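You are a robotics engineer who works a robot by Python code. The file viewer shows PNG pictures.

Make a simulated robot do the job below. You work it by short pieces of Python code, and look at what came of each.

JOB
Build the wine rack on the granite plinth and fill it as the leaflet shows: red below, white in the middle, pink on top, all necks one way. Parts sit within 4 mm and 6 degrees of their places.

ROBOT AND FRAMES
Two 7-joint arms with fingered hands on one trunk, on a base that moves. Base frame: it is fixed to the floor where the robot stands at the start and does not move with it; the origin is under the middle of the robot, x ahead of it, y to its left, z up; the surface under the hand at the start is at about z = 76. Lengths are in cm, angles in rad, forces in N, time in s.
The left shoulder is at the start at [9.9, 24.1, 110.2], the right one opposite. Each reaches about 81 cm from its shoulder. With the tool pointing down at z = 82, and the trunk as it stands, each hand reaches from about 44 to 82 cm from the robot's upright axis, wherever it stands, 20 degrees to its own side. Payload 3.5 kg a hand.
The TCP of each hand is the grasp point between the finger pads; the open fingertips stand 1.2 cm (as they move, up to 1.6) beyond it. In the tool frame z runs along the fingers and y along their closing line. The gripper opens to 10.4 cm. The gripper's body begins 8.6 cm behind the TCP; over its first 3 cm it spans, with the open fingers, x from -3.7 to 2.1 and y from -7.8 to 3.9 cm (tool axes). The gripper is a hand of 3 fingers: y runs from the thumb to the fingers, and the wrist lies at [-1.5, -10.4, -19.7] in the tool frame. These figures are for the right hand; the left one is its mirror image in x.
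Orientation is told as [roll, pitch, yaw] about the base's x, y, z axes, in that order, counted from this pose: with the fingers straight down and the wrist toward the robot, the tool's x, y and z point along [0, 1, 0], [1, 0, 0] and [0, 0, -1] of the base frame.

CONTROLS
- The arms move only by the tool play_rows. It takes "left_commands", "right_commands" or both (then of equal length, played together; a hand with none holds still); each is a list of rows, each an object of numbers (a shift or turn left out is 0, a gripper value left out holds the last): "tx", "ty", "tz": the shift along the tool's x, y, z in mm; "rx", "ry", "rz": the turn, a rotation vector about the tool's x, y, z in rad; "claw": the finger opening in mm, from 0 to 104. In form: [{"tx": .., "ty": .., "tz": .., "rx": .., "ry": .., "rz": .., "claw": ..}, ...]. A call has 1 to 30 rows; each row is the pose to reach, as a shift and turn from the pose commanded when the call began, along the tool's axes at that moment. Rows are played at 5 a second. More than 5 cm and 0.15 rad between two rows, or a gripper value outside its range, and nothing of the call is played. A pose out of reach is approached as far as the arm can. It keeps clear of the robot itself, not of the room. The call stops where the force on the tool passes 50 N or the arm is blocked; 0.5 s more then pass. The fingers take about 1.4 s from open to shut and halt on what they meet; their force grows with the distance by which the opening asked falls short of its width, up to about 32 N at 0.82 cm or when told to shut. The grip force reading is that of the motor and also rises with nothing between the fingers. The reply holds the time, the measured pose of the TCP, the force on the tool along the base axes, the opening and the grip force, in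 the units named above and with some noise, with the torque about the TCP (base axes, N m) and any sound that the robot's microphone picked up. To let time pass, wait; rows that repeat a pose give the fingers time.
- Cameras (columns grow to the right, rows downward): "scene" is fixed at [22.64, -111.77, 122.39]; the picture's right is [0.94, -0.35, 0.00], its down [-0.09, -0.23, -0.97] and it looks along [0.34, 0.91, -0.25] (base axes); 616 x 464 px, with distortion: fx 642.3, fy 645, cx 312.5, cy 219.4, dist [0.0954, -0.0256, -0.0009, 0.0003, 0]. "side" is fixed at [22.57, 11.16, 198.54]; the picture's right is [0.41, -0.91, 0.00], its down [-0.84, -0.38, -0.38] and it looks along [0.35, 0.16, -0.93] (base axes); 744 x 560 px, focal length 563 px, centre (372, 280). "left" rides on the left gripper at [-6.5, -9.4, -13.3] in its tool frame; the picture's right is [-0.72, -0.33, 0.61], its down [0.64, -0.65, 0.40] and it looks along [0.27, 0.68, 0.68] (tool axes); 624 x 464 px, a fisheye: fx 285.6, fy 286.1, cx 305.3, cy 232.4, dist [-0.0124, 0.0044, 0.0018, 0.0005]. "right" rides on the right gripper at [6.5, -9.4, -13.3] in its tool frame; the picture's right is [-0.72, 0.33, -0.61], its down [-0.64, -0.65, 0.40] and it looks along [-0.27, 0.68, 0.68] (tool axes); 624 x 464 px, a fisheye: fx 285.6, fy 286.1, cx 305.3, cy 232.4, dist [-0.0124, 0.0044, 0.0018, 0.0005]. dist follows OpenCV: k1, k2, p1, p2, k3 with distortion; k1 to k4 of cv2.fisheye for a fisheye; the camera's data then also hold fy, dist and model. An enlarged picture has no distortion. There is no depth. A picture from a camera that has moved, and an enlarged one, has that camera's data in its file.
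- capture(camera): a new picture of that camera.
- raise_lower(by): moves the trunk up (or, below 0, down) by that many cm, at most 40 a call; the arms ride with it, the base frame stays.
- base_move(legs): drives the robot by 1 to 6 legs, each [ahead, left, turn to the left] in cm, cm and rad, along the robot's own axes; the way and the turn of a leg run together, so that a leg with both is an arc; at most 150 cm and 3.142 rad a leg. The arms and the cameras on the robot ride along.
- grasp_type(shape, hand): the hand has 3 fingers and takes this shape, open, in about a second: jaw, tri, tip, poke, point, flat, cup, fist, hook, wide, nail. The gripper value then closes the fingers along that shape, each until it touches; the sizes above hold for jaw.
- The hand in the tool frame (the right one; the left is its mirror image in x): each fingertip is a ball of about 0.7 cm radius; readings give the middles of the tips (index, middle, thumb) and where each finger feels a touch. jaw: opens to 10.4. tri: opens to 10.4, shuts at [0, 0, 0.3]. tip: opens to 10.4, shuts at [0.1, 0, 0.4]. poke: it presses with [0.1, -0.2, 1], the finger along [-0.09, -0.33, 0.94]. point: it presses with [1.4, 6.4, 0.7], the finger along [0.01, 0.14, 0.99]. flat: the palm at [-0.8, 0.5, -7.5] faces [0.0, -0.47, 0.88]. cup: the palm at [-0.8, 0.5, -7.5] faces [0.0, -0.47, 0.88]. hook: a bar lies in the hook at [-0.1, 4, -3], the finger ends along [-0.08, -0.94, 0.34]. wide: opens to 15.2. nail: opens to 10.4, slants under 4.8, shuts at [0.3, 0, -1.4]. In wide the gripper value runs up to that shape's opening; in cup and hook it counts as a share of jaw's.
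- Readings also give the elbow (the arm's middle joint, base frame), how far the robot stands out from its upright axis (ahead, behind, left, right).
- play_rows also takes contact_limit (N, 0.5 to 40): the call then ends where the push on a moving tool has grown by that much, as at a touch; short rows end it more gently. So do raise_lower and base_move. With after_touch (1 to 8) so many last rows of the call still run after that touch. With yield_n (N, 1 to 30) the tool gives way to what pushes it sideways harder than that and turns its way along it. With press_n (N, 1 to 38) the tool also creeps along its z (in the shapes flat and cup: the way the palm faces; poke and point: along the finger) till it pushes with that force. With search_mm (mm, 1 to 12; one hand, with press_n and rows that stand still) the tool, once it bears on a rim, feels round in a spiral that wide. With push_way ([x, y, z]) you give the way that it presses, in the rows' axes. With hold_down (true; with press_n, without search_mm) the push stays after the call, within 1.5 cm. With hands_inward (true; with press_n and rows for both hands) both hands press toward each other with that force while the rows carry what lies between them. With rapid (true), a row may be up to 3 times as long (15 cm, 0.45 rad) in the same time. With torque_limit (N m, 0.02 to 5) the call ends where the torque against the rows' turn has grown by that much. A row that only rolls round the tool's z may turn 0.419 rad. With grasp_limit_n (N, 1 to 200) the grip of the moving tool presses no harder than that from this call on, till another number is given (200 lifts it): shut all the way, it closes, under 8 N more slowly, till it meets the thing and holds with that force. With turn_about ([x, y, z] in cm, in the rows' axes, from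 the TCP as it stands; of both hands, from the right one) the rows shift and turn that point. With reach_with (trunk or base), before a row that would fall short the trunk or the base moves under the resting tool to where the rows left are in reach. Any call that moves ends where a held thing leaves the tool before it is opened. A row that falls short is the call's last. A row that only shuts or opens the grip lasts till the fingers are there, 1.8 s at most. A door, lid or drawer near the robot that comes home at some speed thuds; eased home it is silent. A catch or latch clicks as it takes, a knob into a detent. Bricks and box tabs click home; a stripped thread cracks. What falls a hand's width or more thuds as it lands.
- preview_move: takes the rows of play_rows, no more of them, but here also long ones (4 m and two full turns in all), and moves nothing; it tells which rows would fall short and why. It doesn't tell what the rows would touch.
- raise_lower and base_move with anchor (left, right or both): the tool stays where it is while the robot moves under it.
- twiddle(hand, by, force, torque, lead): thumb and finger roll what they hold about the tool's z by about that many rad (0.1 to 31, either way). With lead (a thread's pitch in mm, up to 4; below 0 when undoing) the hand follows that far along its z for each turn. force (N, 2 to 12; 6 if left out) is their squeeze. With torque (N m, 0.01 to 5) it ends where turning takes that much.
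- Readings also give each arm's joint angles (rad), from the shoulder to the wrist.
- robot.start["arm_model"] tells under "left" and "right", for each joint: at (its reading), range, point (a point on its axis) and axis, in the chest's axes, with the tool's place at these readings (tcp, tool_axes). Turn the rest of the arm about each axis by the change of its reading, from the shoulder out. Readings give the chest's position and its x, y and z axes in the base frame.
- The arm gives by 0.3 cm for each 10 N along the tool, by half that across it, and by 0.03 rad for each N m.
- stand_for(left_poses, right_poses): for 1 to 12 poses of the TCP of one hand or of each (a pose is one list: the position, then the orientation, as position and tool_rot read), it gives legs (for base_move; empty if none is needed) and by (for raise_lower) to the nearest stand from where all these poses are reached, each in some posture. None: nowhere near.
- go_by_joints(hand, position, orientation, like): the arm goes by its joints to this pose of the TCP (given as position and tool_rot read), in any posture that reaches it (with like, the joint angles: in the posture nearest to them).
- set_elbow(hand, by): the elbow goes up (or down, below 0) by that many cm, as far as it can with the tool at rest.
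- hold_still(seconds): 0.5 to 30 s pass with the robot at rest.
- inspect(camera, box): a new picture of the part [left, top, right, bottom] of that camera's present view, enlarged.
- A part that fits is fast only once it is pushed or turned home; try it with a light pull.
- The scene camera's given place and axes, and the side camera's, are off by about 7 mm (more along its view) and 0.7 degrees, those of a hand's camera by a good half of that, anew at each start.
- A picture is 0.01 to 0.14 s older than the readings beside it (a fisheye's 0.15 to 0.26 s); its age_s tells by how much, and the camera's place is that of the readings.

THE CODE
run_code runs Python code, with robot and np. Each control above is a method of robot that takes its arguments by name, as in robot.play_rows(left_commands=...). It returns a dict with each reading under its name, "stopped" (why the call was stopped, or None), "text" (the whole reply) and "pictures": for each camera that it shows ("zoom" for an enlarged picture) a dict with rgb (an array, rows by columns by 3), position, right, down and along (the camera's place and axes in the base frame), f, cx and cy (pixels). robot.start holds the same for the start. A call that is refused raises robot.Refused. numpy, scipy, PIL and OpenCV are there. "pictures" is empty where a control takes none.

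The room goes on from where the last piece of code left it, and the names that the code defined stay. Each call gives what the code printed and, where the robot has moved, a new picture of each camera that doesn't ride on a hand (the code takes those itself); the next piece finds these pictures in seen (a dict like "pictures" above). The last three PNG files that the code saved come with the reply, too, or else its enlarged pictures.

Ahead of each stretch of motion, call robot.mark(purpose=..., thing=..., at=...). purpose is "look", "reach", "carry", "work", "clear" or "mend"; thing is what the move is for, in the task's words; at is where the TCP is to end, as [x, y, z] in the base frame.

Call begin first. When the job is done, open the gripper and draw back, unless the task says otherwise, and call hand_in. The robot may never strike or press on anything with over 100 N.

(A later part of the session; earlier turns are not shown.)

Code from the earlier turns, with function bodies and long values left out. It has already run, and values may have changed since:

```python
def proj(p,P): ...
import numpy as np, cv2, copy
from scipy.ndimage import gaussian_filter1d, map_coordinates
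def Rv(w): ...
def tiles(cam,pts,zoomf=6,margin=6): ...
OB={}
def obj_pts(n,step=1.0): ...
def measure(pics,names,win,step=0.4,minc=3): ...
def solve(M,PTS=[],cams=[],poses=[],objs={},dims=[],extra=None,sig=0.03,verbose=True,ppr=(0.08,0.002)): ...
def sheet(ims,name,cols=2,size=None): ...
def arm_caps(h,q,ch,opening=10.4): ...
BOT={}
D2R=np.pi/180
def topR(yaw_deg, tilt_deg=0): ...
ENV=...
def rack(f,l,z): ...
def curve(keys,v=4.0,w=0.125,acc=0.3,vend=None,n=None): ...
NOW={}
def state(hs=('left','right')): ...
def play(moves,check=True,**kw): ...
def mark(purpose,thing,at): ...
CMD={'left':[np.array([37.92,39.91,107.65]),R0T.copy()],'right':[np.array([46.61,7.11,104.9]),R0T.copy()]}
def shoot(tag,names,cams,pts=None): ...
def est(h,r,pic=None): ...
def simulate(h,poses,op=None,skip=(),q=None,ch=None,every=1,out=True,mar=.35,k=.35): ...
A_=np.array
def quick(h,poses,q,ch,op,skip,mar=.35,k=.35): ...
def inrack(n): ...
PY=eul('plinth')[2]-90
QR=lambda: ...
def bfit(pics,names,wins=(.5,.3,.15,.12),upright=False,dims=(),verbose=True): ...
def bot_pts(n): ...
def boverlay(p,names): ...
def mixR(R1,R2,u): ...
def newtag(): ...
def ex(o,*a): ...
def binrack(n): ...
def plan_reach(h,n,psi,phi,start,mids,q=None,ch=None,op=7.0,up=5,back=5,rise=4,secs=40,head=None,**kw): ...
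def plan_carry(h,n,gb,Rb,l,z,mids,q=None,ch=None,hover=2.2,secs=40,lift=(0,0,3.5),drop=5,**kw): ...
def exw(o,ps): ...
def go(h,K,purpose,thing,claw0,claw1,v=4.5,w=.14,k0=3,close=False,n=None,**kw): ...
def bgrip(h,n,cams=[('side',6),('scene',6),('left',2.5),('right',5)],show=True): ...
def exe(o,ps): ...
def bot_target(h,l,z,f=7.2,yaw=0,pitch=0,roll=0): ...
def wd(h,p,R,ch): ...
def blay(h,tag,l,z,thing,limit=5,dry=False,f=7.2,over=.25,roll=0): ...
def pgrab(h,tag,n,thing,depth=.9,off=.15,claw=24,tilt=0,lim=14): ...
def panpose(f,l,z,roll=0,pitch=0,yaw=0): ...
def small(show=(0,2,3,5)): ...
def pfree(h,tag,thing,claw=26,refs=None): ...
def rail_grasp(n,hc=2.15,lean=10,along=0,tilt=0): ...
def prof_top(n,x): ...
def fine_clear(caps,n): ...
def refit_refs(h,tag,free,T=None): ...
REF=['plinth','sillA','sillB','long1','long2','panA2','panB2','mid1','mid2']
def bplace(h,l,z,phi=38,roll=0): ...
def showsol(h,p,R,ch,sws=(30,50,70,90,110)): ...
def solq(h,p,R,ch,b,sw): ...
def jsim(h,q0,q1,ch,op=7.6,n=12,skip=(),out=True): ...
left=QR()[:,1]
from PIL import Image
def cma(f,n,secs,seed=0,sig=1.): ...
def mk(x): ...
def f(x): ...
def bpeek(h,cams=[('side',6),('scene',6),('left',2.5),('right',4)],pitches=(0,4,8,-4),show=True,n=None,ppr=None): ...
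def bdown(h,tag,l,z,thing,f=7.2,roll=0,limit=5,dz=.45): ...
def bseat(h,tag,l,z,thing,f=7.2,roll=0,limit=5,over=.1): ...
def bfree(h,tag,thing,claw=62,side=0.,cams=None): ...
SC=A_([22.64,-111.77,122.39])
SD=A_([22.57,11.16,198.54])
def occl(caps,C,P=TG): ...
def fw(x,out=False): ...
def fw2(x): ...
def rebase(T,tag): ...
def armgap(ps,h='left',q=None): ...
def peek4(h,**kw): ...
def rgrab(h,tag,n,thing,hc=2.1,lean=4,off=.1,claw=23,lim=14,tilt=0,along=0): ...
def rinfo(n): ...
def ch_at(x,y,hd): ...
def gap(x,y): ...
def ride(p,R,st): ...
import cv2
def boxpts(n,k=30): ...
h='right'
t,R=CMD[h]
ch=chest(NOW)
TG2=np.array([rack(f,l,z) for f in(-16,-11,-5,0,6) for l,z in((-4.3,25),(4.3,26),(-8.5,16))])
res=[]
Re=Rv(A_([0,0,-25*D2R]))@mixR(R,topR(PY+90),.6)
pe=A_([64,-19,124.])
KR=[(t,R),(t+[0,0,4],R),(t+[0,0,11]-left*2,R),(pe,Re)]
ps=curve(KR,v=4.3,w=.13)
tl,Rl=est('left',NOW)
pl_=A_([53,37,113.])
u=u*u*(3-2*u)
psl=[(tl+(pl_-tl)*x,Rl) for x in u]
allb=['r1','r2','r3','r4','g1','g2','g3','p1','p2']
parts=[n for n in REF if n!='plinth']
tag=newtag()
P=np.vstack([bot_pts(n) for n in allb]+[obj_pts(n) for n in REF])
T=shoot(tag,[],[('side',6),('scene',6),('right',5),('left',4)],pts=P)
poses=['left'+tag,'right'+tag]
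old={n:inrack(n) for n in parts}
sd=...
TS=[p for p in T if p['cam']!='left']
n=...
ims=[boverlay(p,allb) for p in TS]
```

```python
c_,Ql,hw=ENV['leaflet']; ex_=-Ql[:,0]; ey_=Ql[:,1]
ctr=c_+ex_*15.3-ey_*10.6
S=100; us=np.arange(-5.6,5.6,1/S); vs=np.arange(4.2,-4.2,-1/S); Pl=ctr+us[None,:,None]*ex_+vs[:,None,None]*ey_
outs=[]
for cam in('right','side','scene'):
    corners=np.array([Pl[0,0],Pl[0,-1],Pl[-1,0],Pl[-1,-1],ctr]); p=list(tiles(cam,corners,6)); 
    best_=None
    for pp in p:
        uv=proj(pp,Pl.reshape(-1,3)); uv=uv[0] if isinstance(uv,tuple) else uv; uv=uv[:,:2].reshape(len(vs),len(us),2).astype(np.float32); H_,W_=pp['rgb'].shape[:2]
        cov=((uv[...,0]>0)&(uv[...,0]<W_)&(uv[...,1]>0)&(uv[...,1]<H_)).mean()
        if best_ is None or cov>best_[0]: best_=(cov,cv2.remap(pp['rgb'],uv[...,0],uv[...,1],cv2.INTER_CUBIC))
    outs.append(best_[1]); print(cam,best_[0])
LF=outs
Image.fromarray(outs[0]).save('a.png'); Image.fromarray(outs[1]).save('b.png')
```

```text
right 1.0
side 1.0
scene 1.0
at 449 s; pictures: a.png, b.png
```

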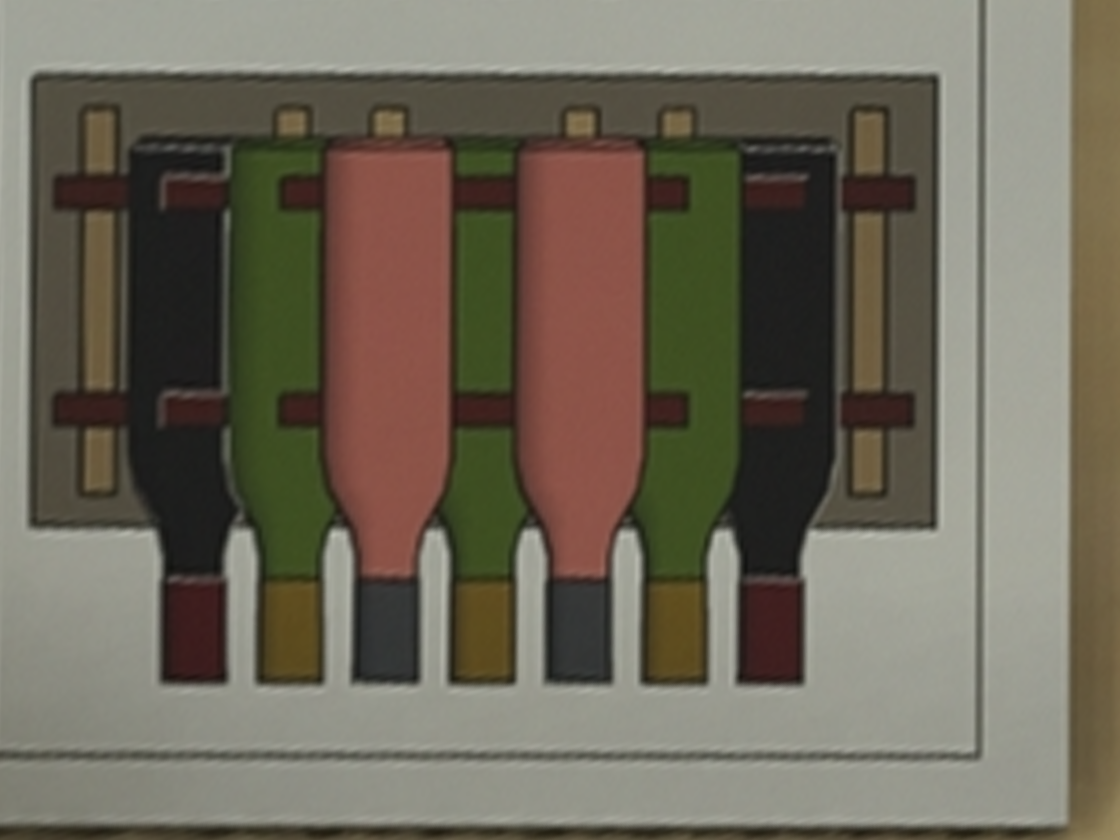

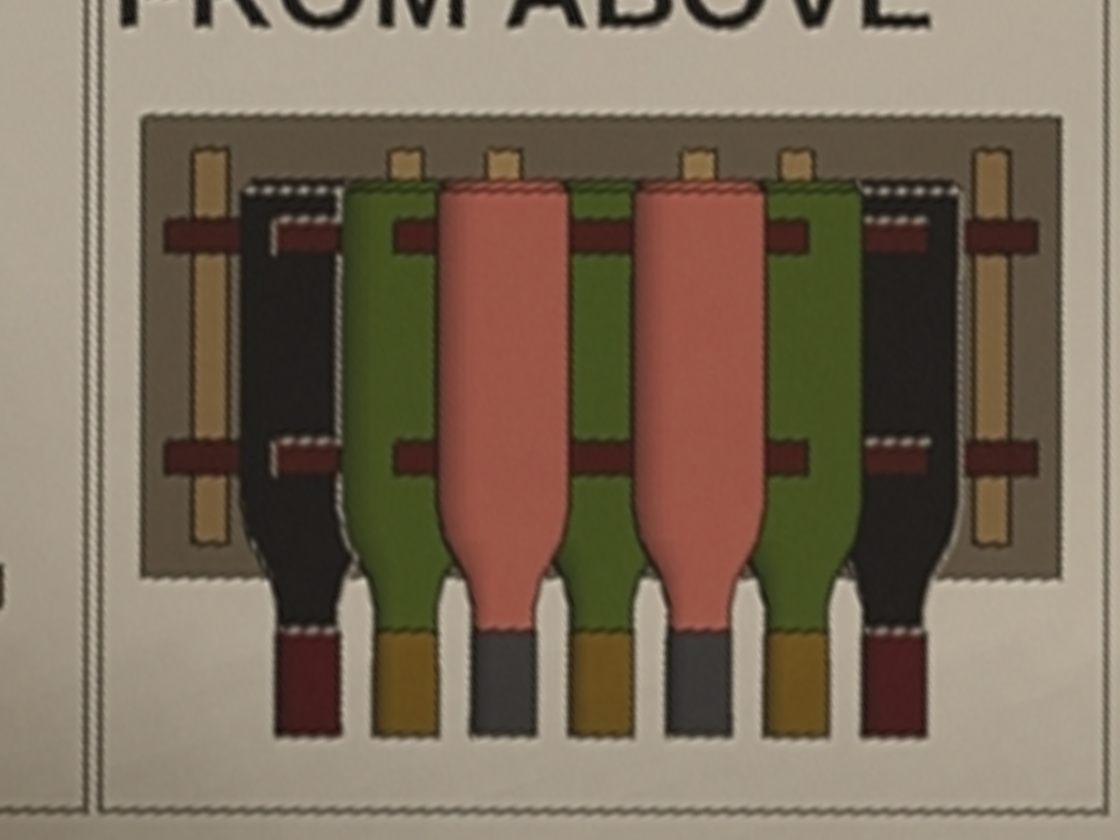

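```python
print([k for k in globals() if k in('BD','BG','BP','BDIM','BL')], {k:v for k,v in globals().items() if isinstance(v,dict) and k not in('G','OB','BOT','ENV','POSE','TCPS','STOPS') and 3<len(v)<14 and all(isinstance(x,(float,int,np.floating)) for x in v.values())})
for n in allb:
    s=(bot_pts(n)-BOT[n]['p'])@BOT[n]['a']; print(n,'length',round(float(s.max()),2),'tip f',round(float(((BOT[n]['p']+BOT[n]['a']*s.max()-rack(0,0,0))@QR())[0]),2))
a=robot.inspect(camera='scene',box=[170,110,420,345])['pictures']['zoom']['rgb']; b=robot.inspect(camera='side',box=[360,230,610,450])['pictures']['zoom']['rgb']
sheet([a,b],'a.png',2,size=1.0)
```

```text
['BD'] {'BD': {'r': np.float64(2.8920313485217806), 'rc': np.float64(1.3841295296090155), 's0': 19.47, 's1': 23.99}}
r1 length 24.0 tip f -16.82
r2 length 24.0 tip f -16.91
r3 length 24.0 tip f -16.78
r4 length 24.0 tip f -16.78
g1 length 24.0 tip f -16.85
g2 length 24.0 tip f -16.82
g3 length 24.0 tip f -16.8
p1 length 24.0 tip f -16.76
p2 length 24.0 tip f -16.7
at 451 s; pictures: a.png
```

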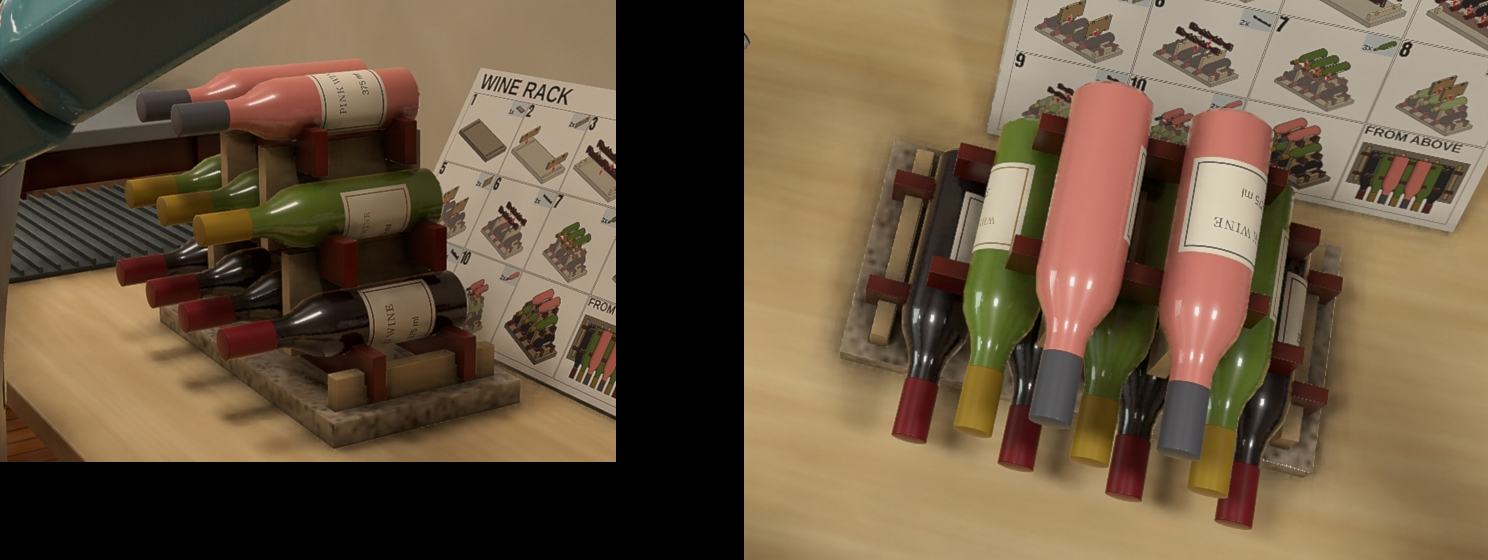

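```python
def lines(im,cols,guess,w=7):
    g=im.astype(float).mean(2); pr=gaussian_filter1d(np.mean([g[:,a:b].mean(1) for a,b in cols],0),1.2); d2=np.gradient(np.gradient(pr)); out=[]
    for y in guess:
        i=y-w+int(np.argmax(d2[y-w:y+w+1])); out.append(i+.5*(d2[i-1]-d2[i+1])/(d2[i-1]-2*d2[i]+d2[i+1]))
    return out
for name,im,cs,cp,ck,gs,gp_,gb_ in(('right',LF[0],[(90,108),(858,878)],[(45,70),(895,925)],[(370,405),(562,597)],[107,494],[74,524],[137,578,683]),('side',LF[1],[(200,220),(982,1000)],[(150,180),(1020,1050)],[(488,522),(683,716)],[149,545],[116,577],[181,631,737])):
    ys=lines(im,cs,gs)+lines(im,cp,gp_); fs=[8.5,-8.5,10,-10]; k=np.polyfit(ys,fs,1); b=lines(im,ck,gb_,5)
    print(name,np.round(np.polyval(k,ys),2),'base, capsule, tip',np.round(np.polyval(k,b),2),'-> base by each',np.round(np.polyval(k,b)+[0,19.47,23.99],2))
```

```text
right [ 8.56 -8.57  9.94 -9.94] base, capsule, tip [  7.27 -12.37 -16.8 ] -> base by each [7.27 7.1  7.19]
side [ 8.56 -8.56  9.95 -9.95] base, capsule, tip [  7.22 -12.35 -16.79] -> base by each [7.22 7.12 7.2 ]
at 451 s; pictures: none, as the robot has not moved
```

Request:
hand_in()

```text
Handed in.
```

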